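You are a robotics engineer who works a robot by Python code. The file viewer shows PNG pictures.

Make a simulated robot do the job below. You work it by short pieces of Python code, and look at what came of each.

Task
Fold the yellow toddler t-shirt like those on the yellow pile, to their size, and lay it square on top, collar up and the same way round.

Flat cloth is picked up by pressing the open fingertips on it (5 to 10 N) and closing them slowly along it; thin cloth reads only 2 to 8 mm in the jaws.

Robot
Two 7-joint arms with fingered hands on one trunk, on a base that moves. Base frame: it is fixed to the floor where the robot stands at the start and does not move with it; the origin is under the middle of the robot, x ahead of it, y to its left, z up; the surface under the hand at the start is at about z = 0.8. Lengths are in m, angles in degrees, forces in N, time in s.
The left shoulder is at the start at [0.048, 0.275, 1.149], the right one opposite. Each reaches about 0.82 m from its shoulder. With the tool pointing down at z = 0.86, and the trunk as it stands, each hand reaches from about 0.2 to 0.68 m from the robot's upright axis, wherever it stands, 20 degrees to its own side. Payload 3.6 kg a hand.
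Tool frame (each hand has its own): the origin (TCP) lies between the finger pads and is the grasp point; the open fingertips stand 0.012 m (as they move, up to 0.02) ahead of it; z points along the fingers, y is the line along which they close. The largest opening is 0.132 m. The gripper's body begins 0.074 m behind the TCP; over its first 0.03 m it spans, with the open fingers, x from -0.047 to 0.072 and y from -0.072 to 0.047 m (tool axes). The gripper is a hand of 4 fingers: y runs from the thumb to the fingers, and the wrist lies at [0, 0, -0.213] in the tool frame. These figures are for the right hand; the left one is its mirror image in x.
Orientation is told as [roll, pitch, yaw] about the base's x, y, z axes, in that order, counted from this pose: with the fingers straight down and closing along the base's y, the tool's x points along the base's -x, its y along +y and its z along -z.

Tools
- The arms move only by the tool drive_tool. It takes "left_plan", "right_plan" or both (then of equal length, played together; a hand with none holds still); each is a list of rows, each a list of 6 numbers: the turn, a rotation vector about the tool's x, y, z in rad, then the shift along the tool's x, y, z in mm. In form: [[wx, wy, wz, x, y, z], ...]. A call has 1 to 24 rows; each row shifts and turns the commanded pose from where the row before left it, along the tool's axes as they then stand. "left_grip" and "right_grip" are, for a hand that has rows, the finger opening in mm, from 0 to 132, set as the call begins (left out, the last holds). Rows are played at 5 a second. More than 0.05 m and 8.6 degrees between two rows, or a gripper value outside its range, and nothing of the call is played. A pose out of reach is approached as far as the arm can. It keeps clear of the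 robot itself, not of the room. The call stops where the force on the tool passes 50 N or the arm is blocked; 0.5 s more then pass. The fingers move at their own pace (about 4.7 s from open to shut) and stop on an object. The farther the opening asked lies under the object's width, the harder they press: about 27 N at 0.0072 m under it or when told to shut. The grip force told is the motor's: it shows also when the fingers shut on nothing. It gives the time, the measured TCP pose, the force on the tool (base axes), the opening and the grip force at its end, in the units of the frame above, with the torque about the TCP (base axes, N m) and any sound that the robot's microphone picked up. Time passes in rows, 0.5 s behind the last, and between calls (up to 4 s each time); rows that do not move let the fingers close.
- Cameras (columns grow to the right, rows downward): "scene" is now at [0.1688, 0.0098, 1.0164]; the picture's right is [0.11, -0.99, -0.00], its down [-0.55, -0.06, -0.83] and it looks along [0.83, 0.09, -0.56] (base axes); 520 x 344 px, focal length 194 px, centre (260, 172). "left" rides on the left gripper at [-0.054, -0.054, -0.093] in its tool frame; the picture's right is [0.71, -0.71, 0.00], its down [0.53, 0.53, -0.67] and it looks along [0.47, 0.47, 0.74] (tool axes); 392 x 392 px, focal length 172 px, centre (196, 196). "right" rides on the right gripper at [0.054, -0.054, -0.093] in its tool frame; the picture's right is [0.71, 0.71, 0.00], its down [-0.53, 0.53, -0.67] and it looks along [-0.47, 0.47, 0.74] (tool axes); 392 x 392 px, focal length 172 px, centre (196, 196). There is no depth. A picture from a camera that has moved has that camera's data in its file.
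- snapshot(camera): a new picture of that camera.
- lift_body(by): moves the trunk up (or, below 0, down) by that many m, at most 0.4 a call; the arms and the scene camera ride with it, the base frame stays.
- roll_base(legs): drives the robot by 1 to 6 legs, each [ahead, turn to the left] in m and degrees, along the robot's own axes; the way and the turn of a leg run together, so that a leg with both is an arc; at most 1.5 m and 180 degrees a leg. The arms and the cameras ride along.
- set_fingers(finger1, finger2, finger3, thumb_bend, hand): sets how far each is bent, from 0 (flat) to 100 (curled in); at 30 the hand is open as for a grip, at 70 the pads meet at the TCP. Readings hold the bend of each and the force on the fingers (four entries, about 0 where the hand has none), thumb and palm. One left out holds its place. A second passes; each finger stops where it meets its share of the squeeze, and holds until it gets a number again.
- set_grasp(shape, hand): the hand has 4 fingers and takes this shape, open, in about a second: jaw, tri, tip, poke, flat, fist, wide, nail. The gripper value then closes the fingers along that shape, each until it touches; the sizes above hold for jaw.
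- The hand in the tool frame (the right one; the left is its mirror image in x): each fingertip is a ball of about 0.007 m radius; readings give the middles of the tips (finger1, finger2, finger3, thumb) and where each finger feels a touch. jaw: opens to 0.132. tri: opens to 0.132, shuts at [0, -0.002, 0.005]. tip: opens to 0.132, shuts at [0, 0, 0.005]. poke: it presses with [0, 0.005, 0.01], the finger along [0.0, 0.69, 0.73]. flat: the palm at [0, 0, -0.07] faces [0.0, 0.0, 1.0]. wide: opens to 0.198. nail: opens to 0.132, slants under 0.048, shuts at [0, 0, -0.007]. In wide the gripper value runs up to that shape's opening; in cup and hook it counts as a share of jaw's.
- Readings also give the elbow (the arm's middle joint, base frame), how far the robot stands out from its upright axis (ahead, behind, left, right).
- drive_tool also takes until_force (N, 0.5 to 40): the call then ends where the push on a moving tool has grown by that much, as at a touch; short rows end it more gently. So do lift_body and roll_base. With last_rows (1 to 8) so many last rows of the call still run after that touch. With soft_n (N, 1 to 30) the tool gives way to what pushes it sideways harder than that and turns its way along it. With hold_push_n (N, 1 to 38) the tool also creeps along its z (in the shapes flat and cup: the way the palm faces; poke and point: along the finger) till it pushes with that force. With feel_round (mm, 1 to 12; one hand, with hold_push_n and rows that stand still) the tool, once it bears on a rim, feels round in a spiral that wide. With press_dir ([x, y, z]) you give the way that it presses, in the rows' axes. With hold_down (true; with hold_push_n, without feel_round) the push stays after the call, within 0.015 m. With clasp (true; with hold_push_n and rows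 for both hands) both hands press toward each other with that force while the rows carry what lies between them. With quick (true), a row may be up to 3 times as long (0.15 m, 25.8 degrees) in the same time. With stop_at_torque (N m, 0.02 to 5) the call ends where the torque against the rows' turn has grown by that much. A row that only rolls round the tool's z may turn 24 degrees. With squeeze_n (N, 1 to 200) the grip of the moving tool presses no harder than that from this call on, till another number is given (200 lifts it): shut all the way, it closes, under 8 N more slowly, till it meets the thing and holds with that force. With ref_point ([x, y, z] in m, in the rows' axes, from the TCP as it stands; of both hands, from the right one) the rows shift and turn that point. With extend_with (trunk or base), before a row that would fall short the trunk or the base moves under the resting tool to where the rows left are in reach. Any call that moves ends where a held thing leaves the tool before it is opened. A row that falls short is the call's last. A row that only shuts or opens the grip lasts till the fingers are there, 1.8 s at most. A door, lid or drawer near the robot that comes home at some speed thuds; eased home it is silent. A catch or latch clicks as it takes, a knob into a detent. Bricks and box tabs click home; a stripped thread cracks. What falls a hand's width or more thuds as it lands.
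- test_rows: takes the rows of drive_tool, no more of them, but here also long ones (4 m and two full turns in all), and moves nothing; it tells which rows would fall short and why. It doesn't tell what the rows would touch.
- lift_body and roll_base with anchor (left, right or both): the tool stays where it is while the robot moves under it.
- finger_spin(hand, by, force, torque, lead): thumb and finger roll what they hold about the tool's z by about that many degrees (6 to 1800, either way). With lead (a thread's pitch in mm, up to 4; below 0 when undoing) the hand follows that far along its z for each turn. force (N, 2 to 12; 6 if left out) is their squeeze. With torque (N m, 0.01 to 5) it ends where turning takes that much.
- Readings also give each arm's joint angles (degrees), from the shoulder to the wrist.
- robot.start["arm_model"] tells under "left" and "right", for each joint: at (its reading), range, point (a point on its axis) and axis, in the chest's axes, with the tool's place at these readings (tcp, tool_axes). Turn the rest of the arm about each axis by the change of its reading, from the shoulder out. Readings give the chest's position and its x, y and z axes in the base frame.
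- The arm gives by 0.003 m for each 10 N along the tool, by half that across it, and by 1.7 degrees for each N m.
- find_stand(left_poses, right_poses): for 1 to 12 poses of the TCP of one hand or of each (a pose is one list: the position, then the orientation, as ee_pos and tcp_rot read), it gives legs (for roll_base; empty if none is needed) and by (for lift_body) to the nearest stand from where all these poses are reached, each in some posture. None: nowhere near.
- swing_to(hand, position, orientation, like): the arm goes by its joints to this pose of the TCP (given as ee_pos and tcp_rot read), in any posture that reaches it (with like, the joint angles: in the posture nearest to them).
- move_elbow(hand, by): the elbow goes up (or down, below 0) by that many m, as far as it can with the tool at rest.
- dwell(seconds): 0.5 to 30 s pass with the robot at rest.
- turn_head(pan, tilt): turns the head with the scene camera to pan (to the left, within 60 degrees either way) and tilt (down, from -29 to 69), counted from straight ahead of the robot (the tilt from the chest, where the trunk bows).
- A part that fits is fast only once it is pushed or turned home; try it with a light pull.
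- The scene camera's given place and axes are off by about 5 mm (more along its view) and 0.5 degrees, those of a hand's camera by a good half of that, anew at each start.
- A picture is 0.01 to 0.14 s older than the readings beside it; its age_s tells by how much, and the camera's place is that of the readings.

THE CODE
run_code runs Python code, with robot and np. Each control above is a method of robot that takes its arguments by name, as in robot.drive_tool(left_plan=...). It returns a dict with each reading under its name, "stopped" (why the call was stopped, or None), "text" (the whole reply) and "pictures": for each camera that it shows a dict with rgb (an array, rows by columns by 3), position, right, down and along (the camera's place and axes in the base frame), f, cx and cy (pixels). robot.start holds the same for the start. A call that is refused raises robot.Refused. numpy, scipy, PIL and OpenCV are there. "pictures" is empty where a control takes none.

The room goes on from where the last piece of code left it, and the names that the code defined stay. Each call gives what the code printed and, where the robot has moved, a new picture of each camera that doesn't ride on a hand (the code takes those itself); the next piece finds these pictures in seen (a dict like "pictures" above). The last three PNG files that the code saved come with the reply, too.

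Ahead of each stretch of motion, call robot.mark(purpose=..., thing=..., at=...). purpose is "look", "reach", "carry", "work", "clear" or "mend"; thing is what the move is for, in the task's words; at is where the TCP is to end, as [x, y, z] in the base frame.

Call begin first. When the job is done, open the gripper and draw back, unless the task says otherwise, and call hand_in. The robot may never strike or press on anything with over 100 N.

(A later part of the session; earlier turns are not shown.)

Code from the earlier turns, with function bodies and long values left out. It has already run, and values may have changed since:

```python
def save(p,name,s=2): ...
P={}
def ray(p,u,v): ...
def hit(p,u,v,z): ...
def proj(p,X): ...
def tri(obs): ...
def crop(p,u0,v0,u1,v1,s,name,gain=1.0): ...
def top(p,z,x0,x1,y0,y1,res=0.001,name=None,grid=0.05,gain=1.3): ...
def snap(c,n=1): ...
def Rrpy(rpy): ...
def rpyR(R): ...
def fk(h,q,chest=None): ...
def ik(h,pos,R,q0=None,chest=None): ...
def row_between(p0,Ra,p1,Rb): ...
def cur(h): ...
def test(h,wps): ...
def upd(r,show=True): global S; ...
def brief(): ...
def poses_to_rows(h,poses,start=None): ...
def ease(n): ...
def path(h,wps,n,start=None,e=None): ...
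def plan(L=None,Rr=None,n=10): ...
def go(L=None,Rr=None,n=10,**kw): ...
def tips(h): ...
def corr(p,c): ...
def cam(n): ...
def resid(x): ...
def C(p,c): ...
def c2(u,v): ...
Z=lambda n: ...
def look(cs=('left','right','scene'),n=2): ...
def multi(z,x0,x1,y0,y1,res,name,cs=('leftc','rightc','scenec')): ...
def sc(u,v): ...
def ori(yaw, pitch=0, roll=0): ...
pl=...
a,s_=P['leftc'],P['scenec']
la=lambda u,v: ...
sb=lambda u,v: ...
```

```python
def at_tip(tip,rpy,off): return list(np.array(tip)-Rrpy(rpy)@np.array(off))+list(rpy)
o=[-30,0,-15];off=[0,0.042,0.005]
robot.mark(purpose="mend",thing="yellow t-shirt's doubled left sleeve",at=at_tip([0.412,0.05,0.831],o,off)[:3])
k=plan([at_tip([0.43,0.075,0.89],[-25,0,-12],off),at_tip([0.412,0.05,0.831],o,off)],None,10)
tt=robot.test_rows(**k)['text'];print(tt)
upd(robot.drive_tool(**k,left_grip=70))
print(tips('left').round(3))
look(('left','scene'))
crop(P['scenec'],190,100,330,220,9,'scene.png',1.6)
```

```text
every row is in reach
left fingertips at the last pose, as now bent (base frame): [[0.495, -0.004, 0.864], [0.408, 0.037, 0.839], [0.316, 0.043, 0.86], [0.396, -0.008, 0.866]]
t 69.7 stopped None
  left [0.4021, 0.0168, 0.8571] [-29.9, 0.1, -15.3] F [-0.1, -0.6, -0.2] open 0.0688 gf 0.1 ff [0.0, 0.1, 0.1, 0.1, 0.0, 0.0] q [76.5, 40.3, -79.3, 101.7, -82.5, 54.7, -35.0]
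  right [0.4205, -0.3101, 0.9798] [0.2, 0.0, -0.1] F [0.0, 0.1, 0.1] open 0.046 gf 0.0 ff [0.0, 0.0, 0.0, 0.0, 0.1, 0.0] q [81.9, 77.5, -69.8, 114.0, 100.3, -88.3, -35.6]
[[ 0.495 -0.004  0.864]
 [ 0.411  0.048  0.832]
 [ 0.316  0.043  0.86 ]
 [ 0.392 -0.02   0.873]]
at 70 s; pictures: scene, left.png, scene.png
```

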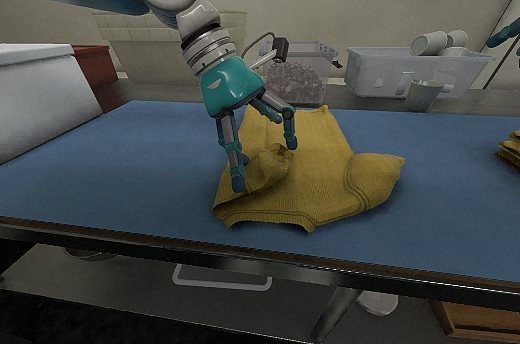

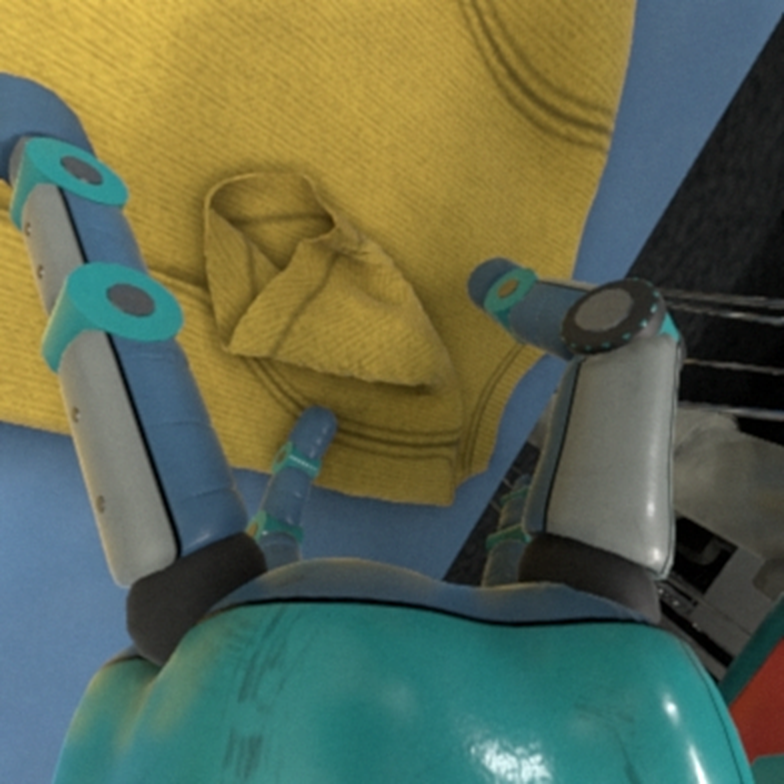

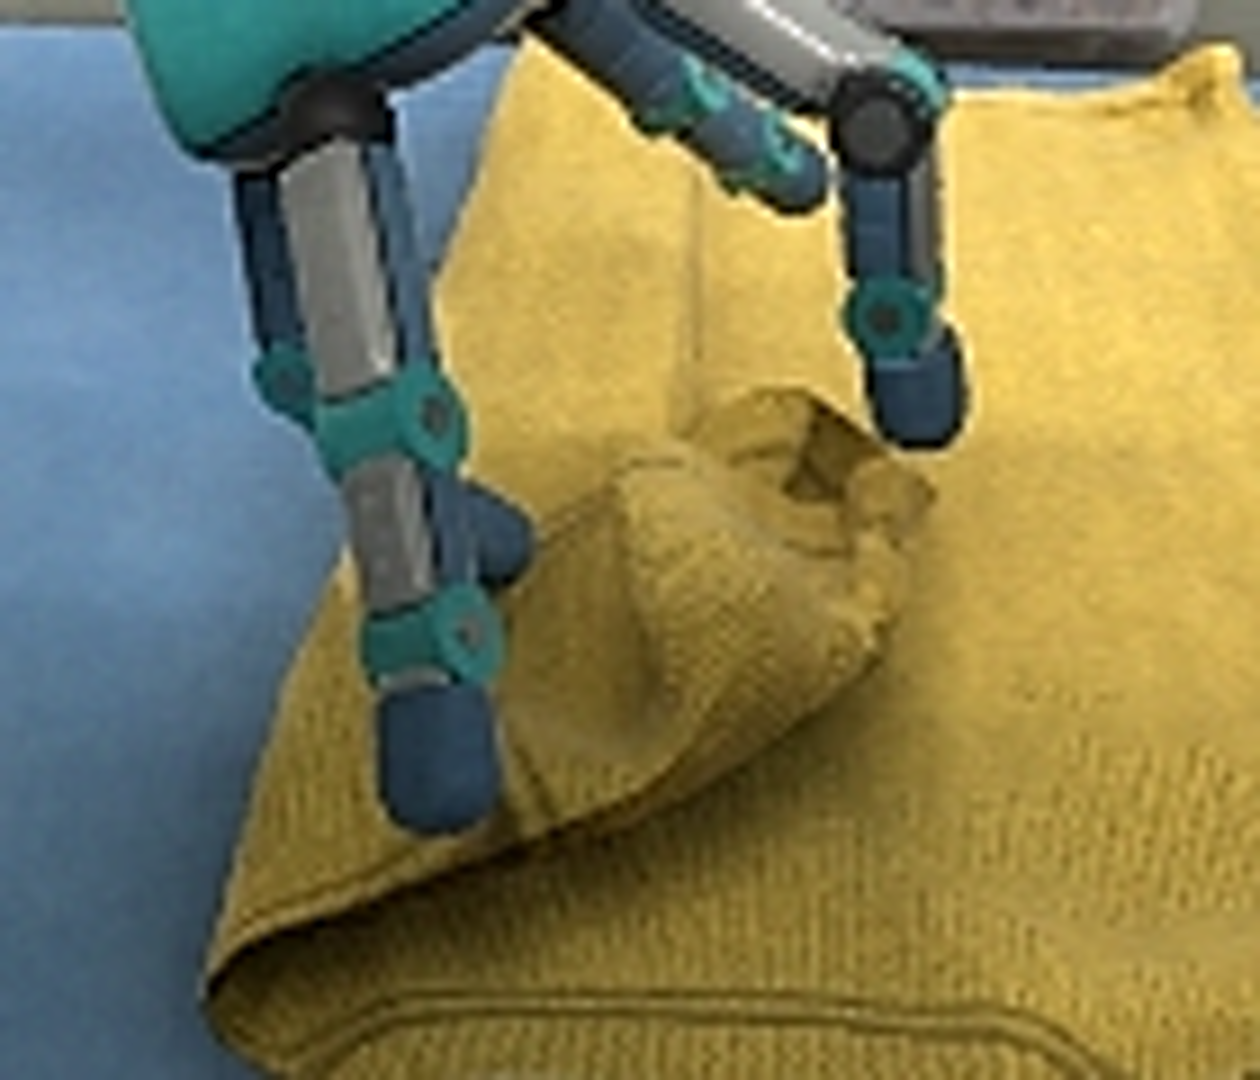

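```python
a2=P['leftc']
print('apex',tri([(a,*la(205,600)),(a2,229/2,352/2)]))
print('stitch end',tri([(a,*la(265,655)),(a2,270/2,357/2)]))
print('root',tri([(a,*la(520,900)),(a2,430/2,386/2)]))
print('seam end',tri([(a,*la(435,1095)),(a2,457/2,436/2)]))
print('cuff notch',tri([(a,*la(510,403)),(a2,300/2,243/2)]))
for z in (0.822,0.828,0.834,0.84,0.846):
    print(z,'edge',hit(a,*la(375,775),z).round(3),'|',hit(a2,330/2,374/2,z).round(3),hit(a2,360/2,381/2,z).round(3),' seam',hit(a,*la(215,900),z).round(3),'|',hit(a2,345/2,428/2,z).round(3),hit(a2,380/2,436/2,z).round(3))
```

```text
apex (array([0.45129097, 0.03373245, 0.82935614]), [array([ 0.1, -0.3]), array([0.3, 0.5])])
stitch end (array([0.43784293, 0.03053582, 0.83044129]), [array([ 0.1, -0.5]), array([0.4, 0.7])])
root (array([0.37500157, 0.01798239, 0.8394524 ]), [array([-0.3, -0.6]), array([1. , 0.7])])
seam end (array([0.33051848, 0.04077159, 0.81658262]), [array([-0.5, -0.6]), array([1.2, 0.5])])
cuff notch (array([ 0.44207375, -0.01085609,  0.82890157]), [array([ 0.1, -0.2]), array([0.1, 0.3])])
0.822 edge [0.402 0.024 0.822] | [0.413 0.03  0.822] [0.399 0.029 0.822]  seam [0.402 0.055 0.822] | [0.397 0.052 0.822] [0.379 0.051 0.822]
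0.828 edge [0.405 0.025 0.828] | [0.414 0.029 0.828] [0.401 0.028 0.828]  seam [0.405 0.055 0.828] | [0.399 0.049 0.828] [0.382 0.049 0.828]
0.834 edge [0.409 0.026 0.834] | [0.416 0.028 0.834] [0.404 0.027 0.834]  seam [0.409 0.056 0.834] | [0.401 0.047 0.834] [0.385 0.047 0.834]
0.84 edge [0.412 0.028 0.84 ] | [0.418 0.027 0.84 ] [0.406 0.026 0.84 ]  seam [0.412 0.056 0.84 ] | [0.404 0.045 0.84 ] [0.388 0.045 0.84 ]
0.846 edge [0.416 0.029 0.846] | [0.42  0.026 0.846] [0.408 0.025 0.846]  seam [0.415 0.057 0.846] | [0.406 0.043 0.846] [0.391 0.043 0.846]
at 70 s; pictures: none, as the robot has not moved
```

```python
W=[[0.409,0.034,0.8275],[0.406,0.014,0.829],[0.402,-0.003,0.845],[0.395,-0.025,0.85],[0.39,-0.042,0.846]]
robot.mark(purpose="mend",thing="yellow t-shirt's doubled left sleeve",at=at_tip(W[-1],o,off)[:3])
go([at_tip(w,o,off) for w in W],None,12)
look(('left','scene'))
crop(P['scenec'],190,90,370,240,8,'scene.png',1.6)
```

```text
t 72.5 stopped None
  left [0.382, -0.0741, 0.8713] [-29.9, 0.1, -14.8] F [0.4, -0.5, 0.2] open 0.0688 gf 0.1 ff [0.0, 0.0, 0.0, 0.0, 0.0, 0.1] q [81.9, 26.5, -79.7, 95.8, -86.1, 54.5, -23.7]
  right [0.4205, -0.3101, 0.9798] [0.2, 0.0, -0.1] F [0.0, 0.0, 0.2] open 0.046 gf 0.1 ff [0.0, 0.0, 0.0, 0.0, 0.0, 0.0] q [81.9, 77.5, -69.8, 114.0, 100.2, -88.3, -35.6]
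at 73 s; pictures: scene, left.png, scene.png
```

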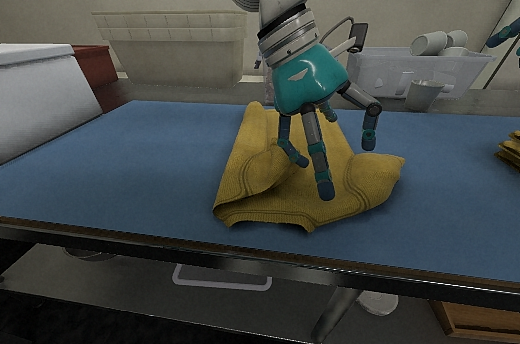

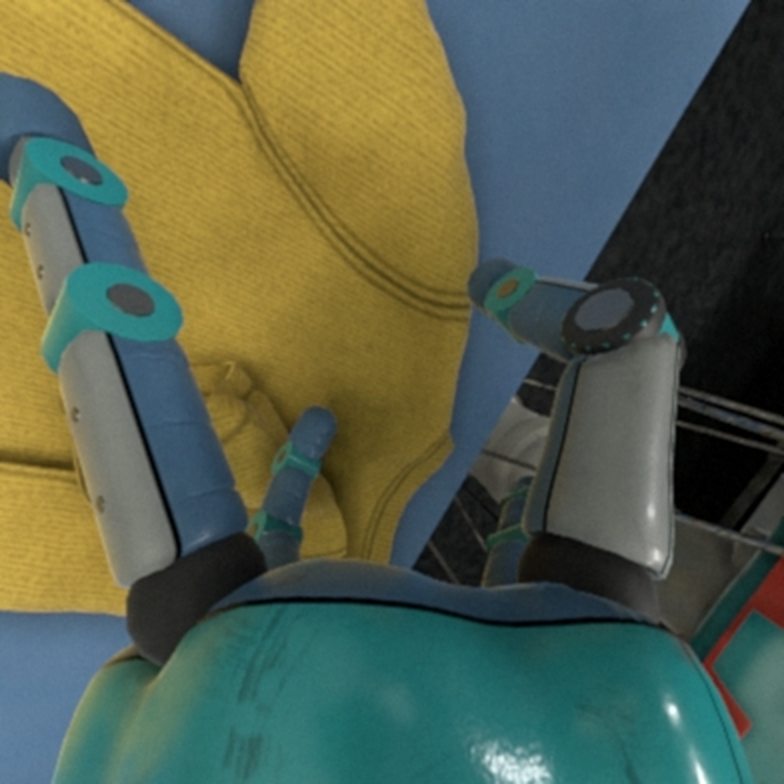

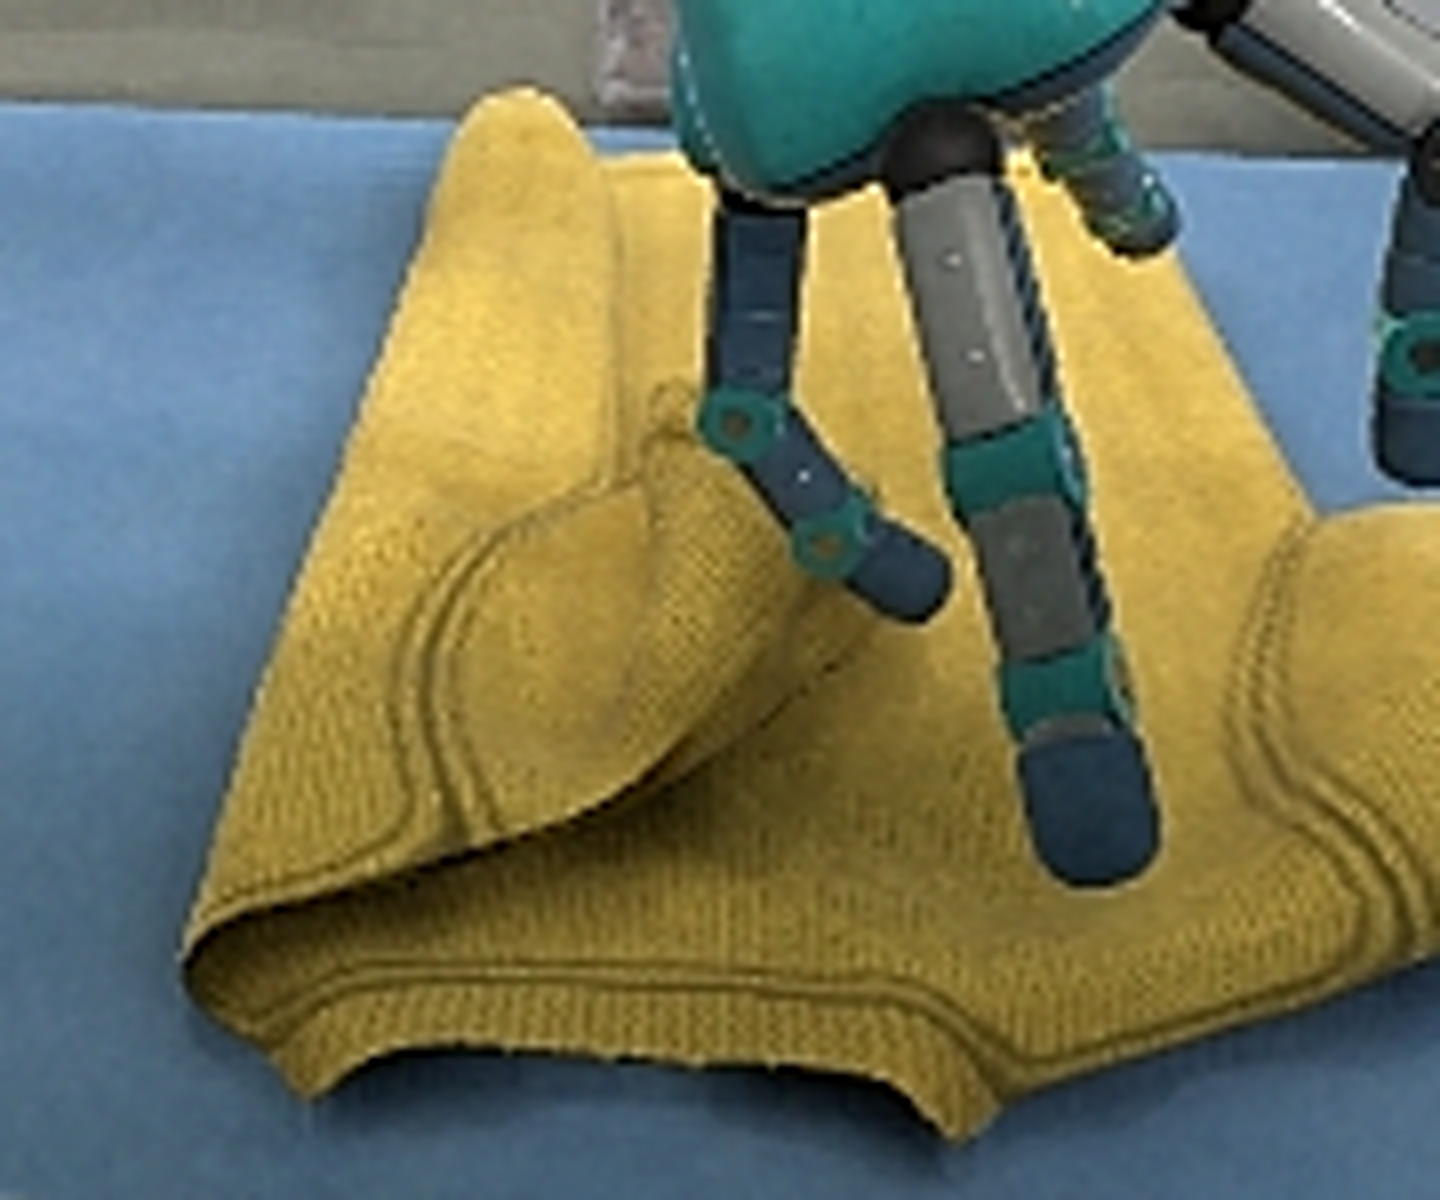

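```python
brief()
look(n=3)
crop(P['leftc'],60,150,230,300,6,'a.png',1.5)
crop(P['scenec'],225,125,325,215,11,'b.png',1.6)
crop(P['rightc'],160,150,320,280,7,'c.png',1.3)
```

```text
t 72.5 stopped None
  left [0.382, -0.0741, 0.8713] [-29.9, 0.1, -14.8] F [0.4, -0.5, 0.2] open 0.0688 gf 0.1 ff [0.0, 0.0, 0.0, 0.0, 0.0, 0.1] q [81.9, 26.5, -79.7, 95.8, -86.1, 54.5, -23.7]
  right [0.4205, -0.3101, 0.9798] [0.2, 0.0, -0.1] F [0.0, 0.0, 0.2] open 0.046 gf 0.1 ff [0.0, 0.0, 0.0, 0.0, 0.0, 0.0] q [81.9, 77.5, -69.8, 114.0, 100.2, -88.3, -35.6]
at 73 s; pictures: a.png, b.png, c.png
```

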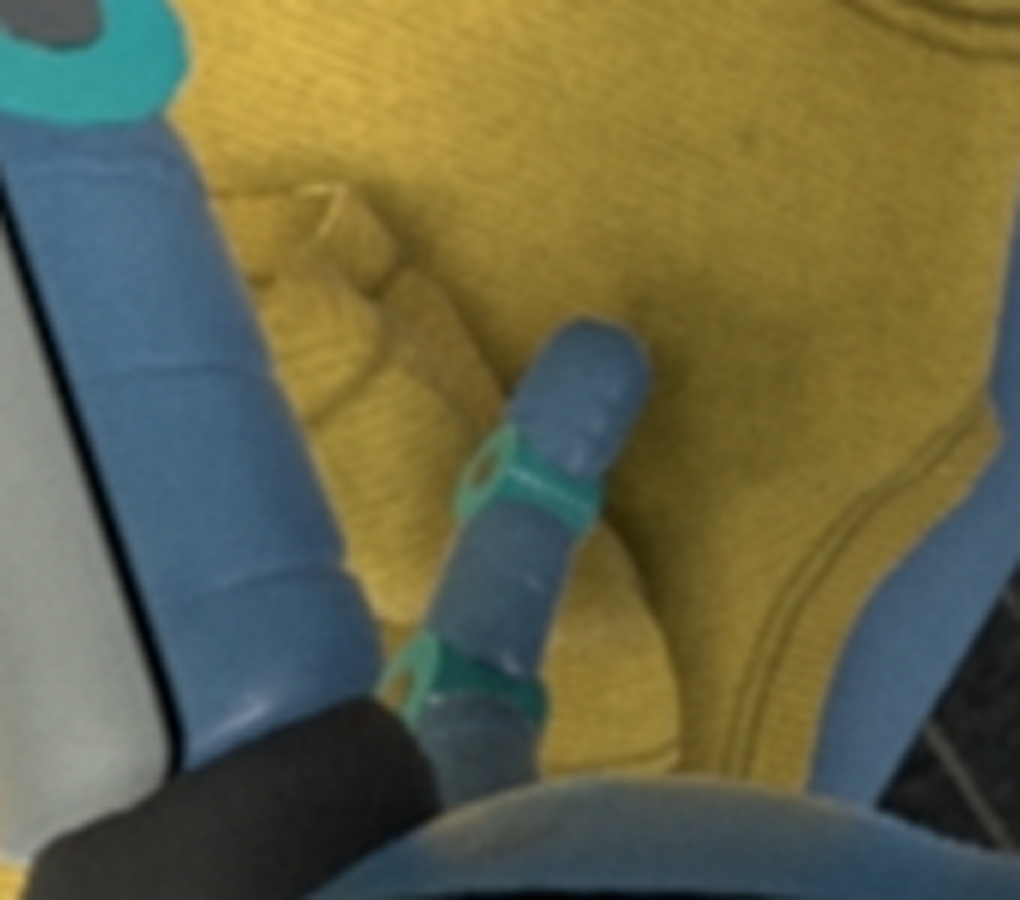

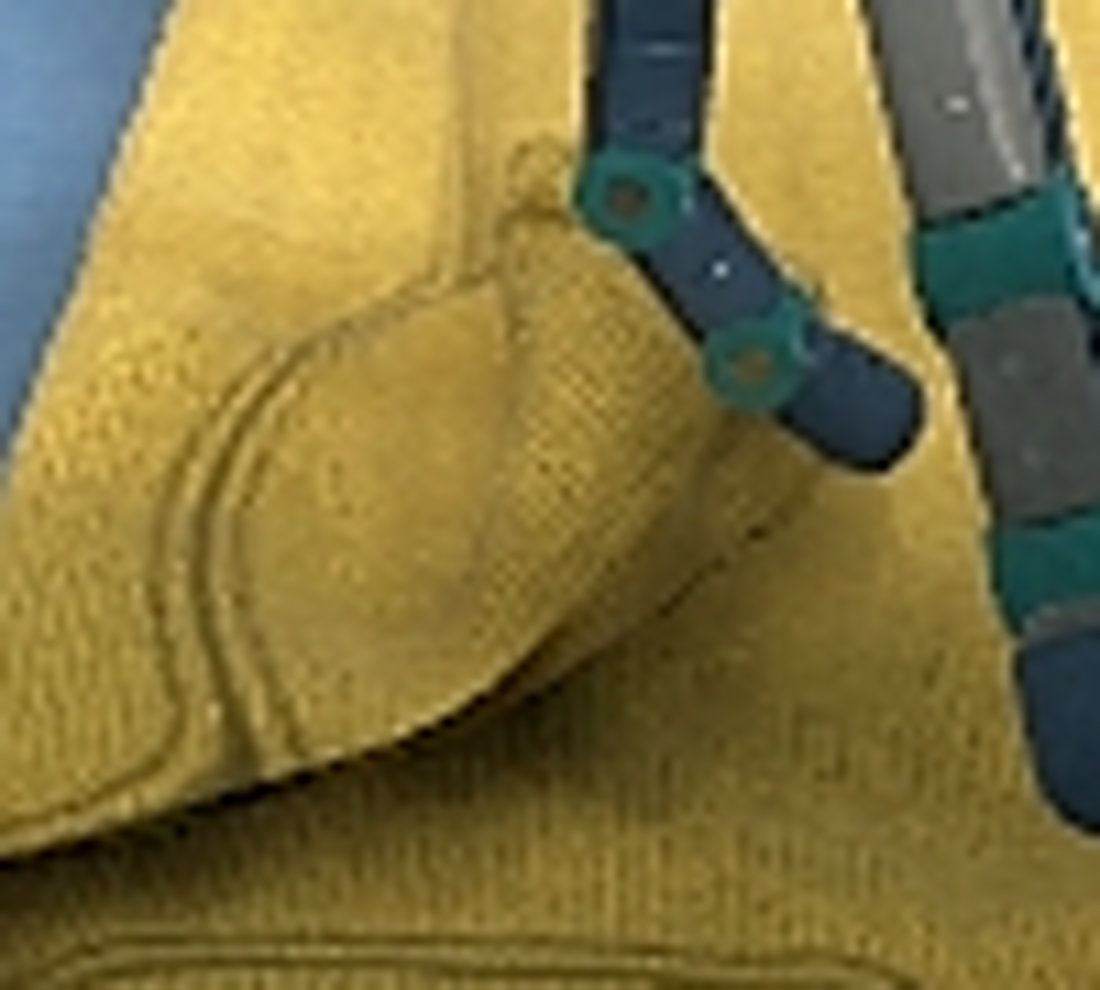

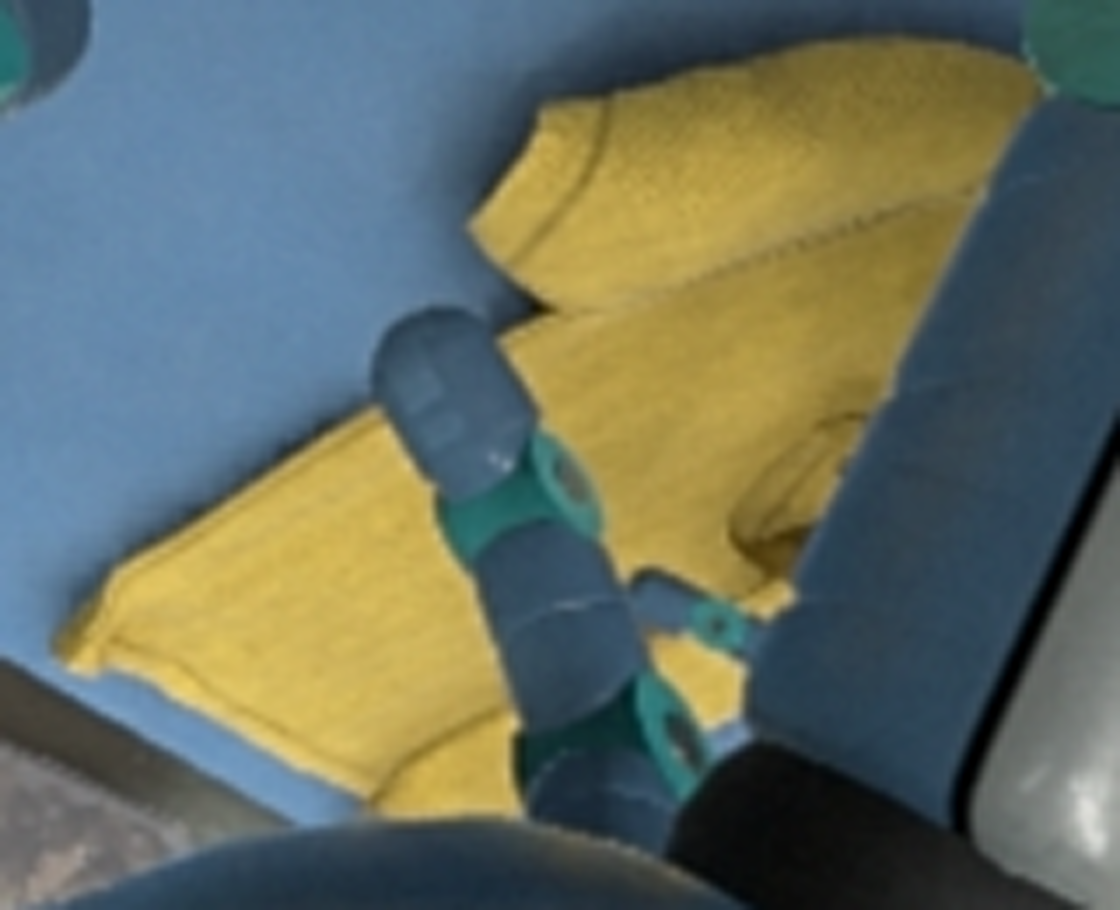

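```python
o2=[-30,0,-35]
robot.mark(purpose="mend",thing="yellow t-shirt's doubled left sleeve",at=at_tip([0.46,0.05,0.875],o2,off)[:3])
go([at_tip([0.40,-0.035,0.88],o,off),at_tip([0.46,0.05,0.875],o2,off)],None,8)
look(('left','scene'),3)
crop(P['scenec'],225,125,325,215,11,'scene.png',1.6)
```

```text
t 75.0 stopped None
  left [0.4408, 0.0223, 0.8998] [-30.3, -0.3, -35.1] F [-0.3, -0.6, 0.2] open 0.0688 gf 0.0 ff [0.0, 0.0, 0.1, 0.0, 0.1, 0.0] q [79.0, 34.6, -71.6, 83.8, -69.4, 73.2, -65.9]
  right [0.4204, -0.3101, 0.9798] [0.2, 0.0, -0.1] F [0.0, 0.0, 0.1] open 0.046 gf 0.0 ff [0.0, 0.1, 0.0, 0.0, 0.0, 0.0] q [81.9, 77.5, -69.8, 114.0, 100.3, -88.3, -35.6]
at 75 s; pictures: scene, left.png, scene.png
```

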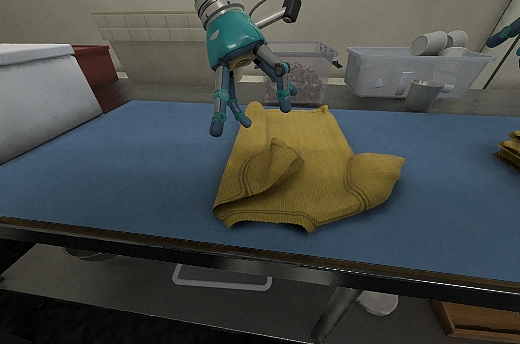

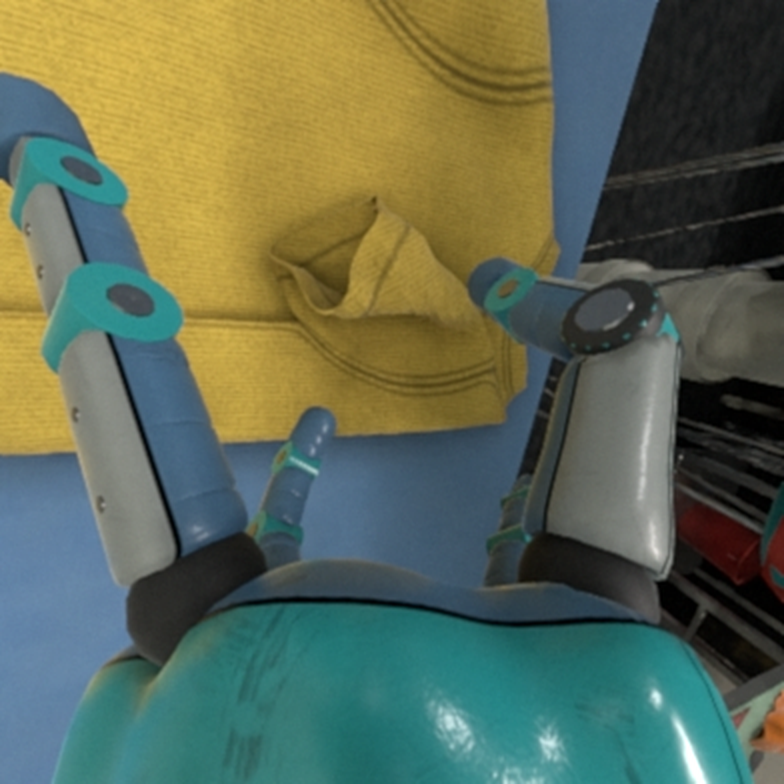

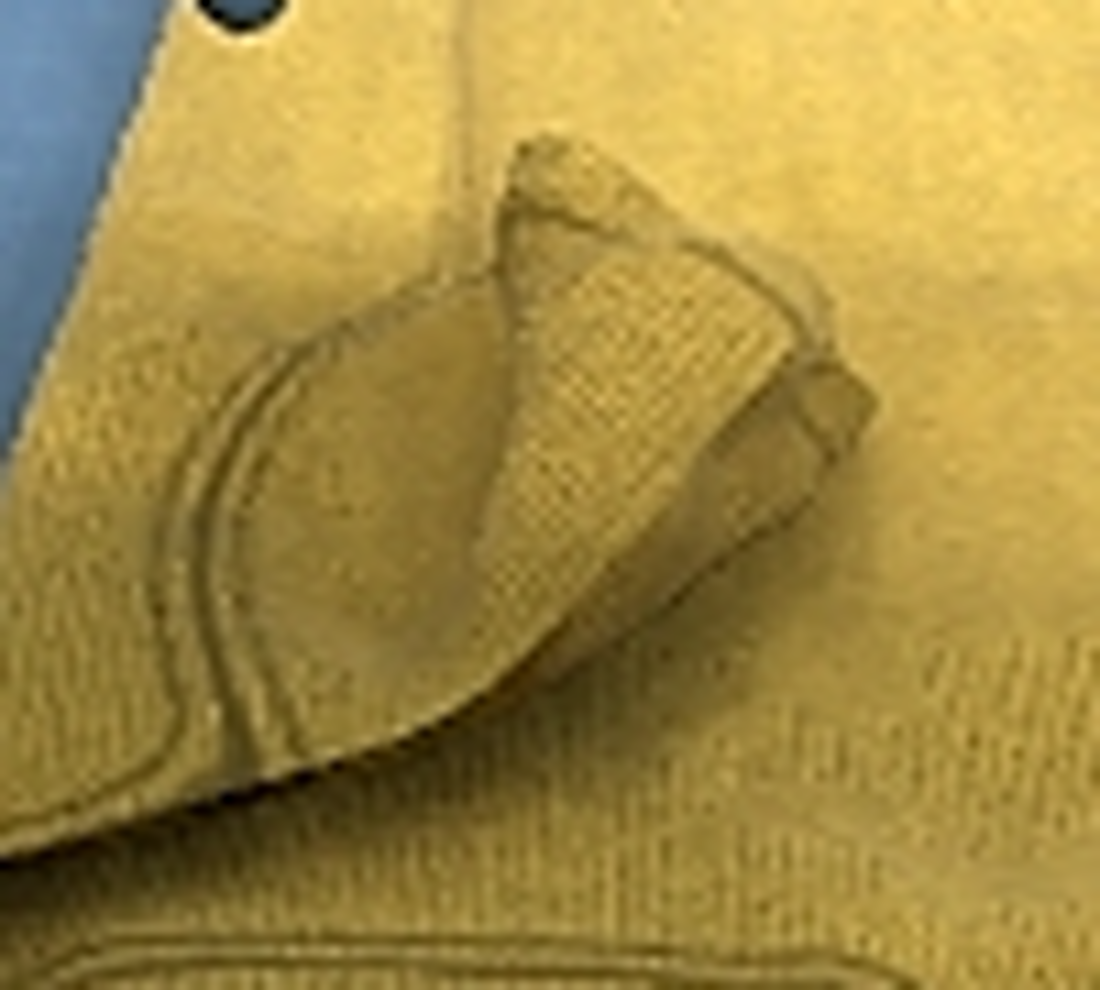

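```python
a,s_=P['leftc'],P['scenec']
sb=lambda u,v:(225+u/11,125+v/11)
print('tip',tri([(a,341/2,318/2),(s_,*sb(530,140))]))
print('stitch end',tri([(a,366/2,315/2),(s_,*sb(505,212))]))
print('cuff R',tri([(a,376/2,198/2),(s_,*sb(878,402))]))
print('root',tri([(a,465/2,330/2),(s_,*sb(470,590))]))
crop(a,125,85,265,205,8,'a.png',1.5)
top(a,0.83,0.28,0.56,-0.12,0.14,res=0.0003,name='c.png',grid=0.02)
```

```text
tip (array([0.45096091, 0.00688608, 0.85856703]), [array([ 0.1, -1.8]), array([-0.9, -0.1])])
stitch end (array([0.43833782, 0.00789852, 0.85275333]), [array([-0.1,  0.9]), array([0.5, 0.1])])
cuff R (array([ 0.42908107, -0.04792953,  0.82645016]), [array([ 0.4, -2.2]), array([-1.2,  0.2])])
root (array([0.37255339, 0.01242128, 0.83341425]), [array([ 0.2, -1.2]), array([-0.9, -0.1])])
at 75 s; pictures: a.png, c.png
```

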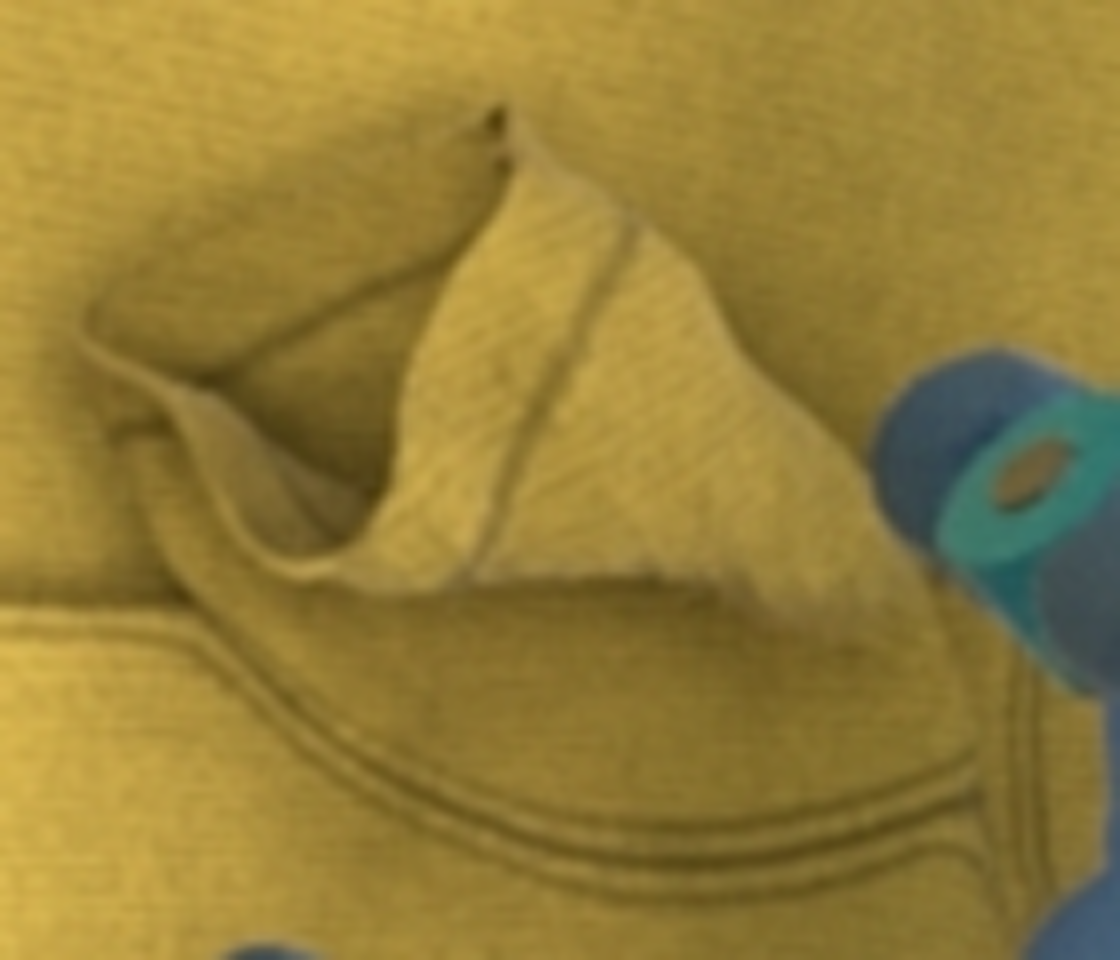

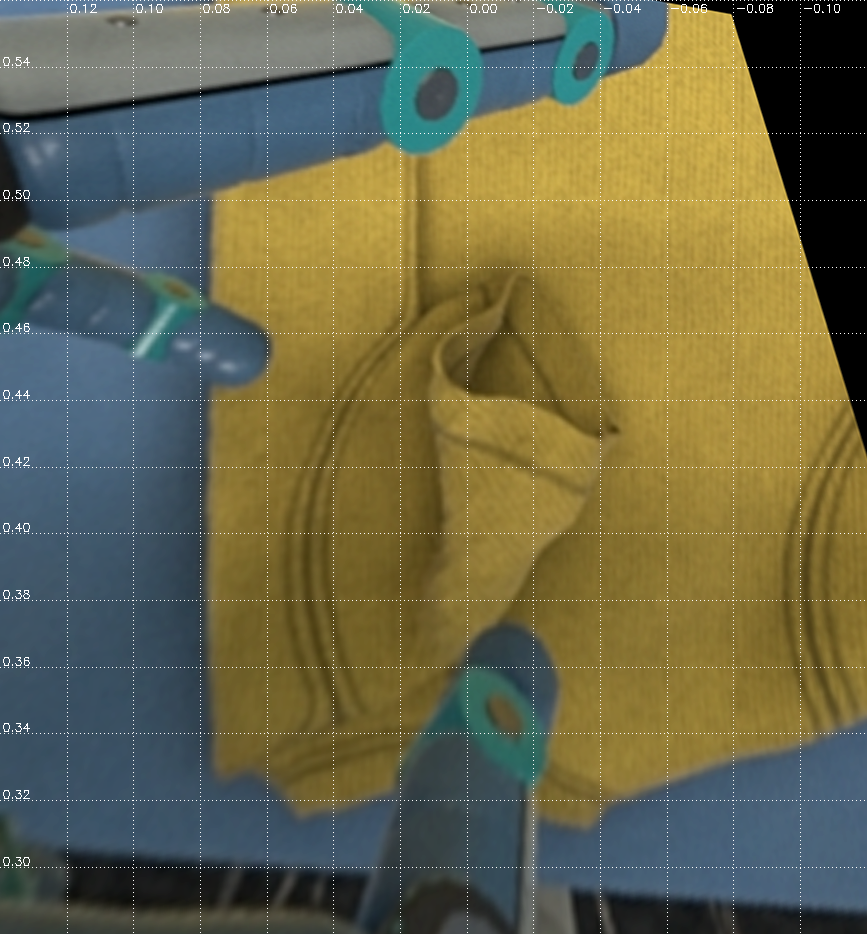

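```python
o3=[-30,0,-40]
W=[[0.456,0.032,0.842],[0.432,0.003,0.839],[0.408,-0.023,0.841],[0.392,-0.040,0.834],[0.382,-0.051,0.827]]
robot.mark(purpose="mend",thing="yellow t-shirt's doubled left sleeve",at=at_tip(W[-1],o3,off)[:3])
k=plan([at_tip(w,o3,off) for w in W],None,14)
tt=robot.test_rows(**k)['text'];print(tt)
if 'short' not in tt:
    upd(robot.drive_tool(**k))
    look(('left','scene'))
    crop(P['scenec'],190,90,370,240,8,'scene.png',1.6)
```

```text
every row is in reach
left fingertips at the last pose, as now bent (base frame): [[0.435, -0.135, 0.859], [0.381, -0.052, 0.827], [0.292, -0.018, 0.855], [0.336, -0.107, 0.868]]
t 78.3 stopped None
  left [0.3598, -0.0773, 0.8524] [-30.0, 0.2, -39.8] F [-0.1, -0.4, 0.1] open 0.0688 gf 0.1 ff [0.0, 0.0, 0.1, 0.1, 0.0, 0.1] q [79.6, 20.3, -77.9, 86.0, -76.1, 64.7, -55.7]
  right [0.4205, -0.31, 0.9798] [0.2, 0.0, -0.1] F [0.0, 0.1, 0.2] open 0.046 gf 0.1 ff [0.0, 0.0, 0.0, 0.1, 0.1, 0.1] q [81.9, 77.5, -69.8, 114.0, 100.2, -88.3, -35.6]
at 78 s; pictures: scene, left.png, scene.png
```

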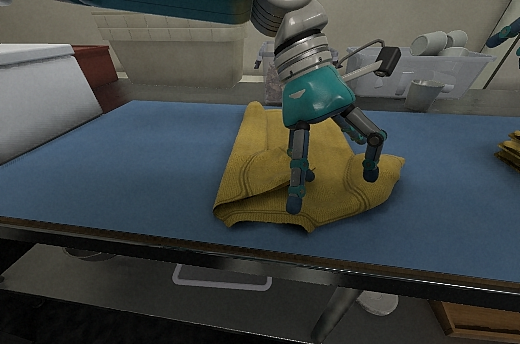

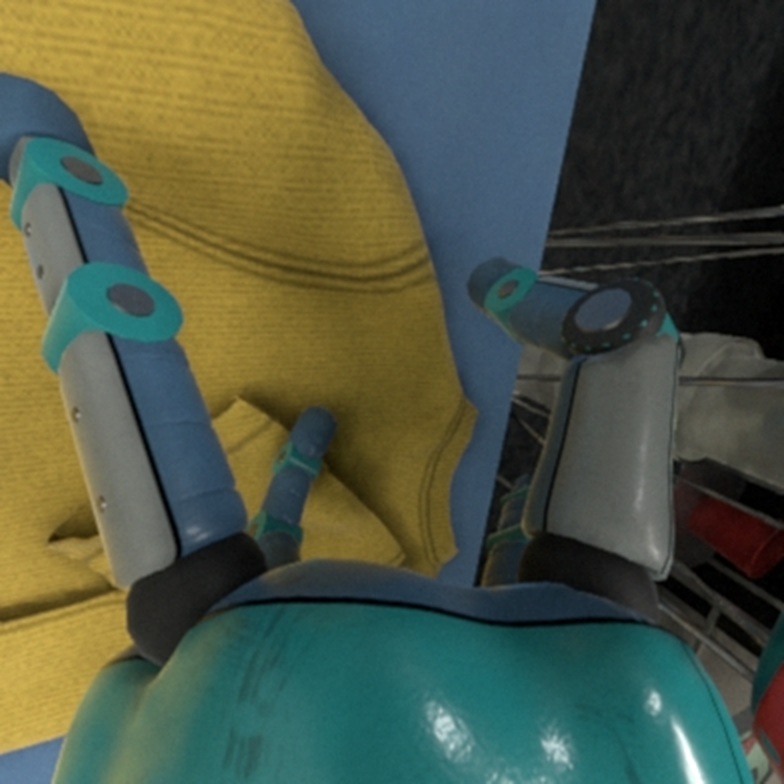

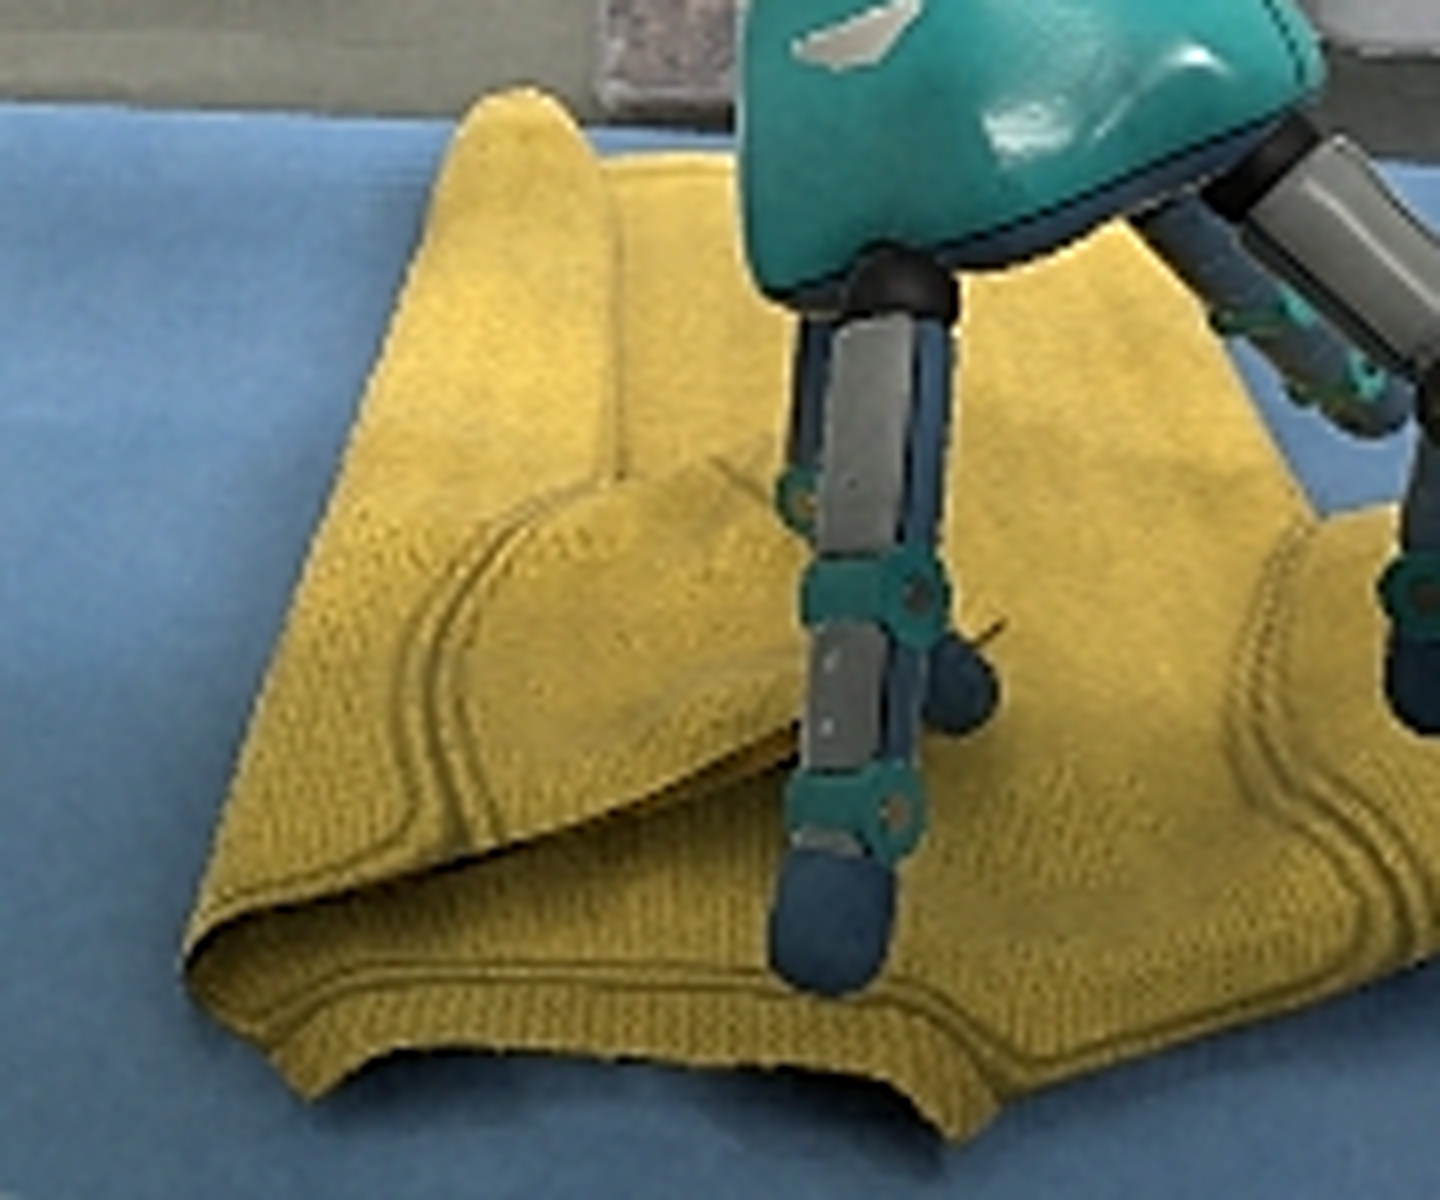

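```python
robot.mark(purpose="reach",thing="yellow t-shirt's right sleeve",at=[0.43,-0.19,0.872])
pl=path('left',[[0.362,-0.07,0.90,-28,0,-36],[0.39,0.08,0.97,-10,0,20],[0.43,0.22,0.99,0,0,85]],22)
pr=[cur('right')]*10+path('right',[[0.428,-0.215,0.93,0,0,0],[0.43,-0.19,0.872,0,0,0]],12)
k=dict(left_plan=poses_to_rows('left',pl),right_plan=poses_to_rows('right',pr))
print(max(np.degrees(np.linalg.norm(r_[:3])) for r_ in k['left_plan']))
tt=robot.test_rows(**k)['text'];print(tt)
if 'short' not in tt:
    upd(robot.drive_tool(**k,left_grip=40))
    look()
```

```text
7.8330364999795545
every row is in reach
left fingertips at the last pose, as now bent (base frame): [[0.439, 0.314, 0.998], [0.39, 0.223, 0.985], [0.422, 0.13, 0.994], [0.471, 0.216, 0.985]]
right fingertips at the last pose, as now bent (base frame): [[0.333, -0.19, 0.88], [0.429, -0.16, 0.866], [0.523, -0.19, 0.878], [0.429, -0.22, 0.866]]
t 83.1 stopped None
  left [0.4304, 0.2192, 0.99] [-0.3, 0.1, 84.9] F [0.1, -0.5, -0.2] open 0.0408 gf 0.1 ff [0.0, 0.1, 0.1, 0.0, 0.0, 0.0] q [100.5, 65.0, -87.3, 111.0, -74.3, 80.5, 59.2]
  right [0.4292, -0.1899, 0.8717] [0.0, 0.0, 0.0] F [-0.1, -0.1, 0.2] open 0.046 gf 0.0 ff [0.0, 0.1, 0.0, 0.0, 0.1, 0.0] q [78.4, 54.2, -77.8, 109.6, 86.3, -80.9, -18.5]
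at 83 s; pictures: scene, left.png, right.png, scene.png
```

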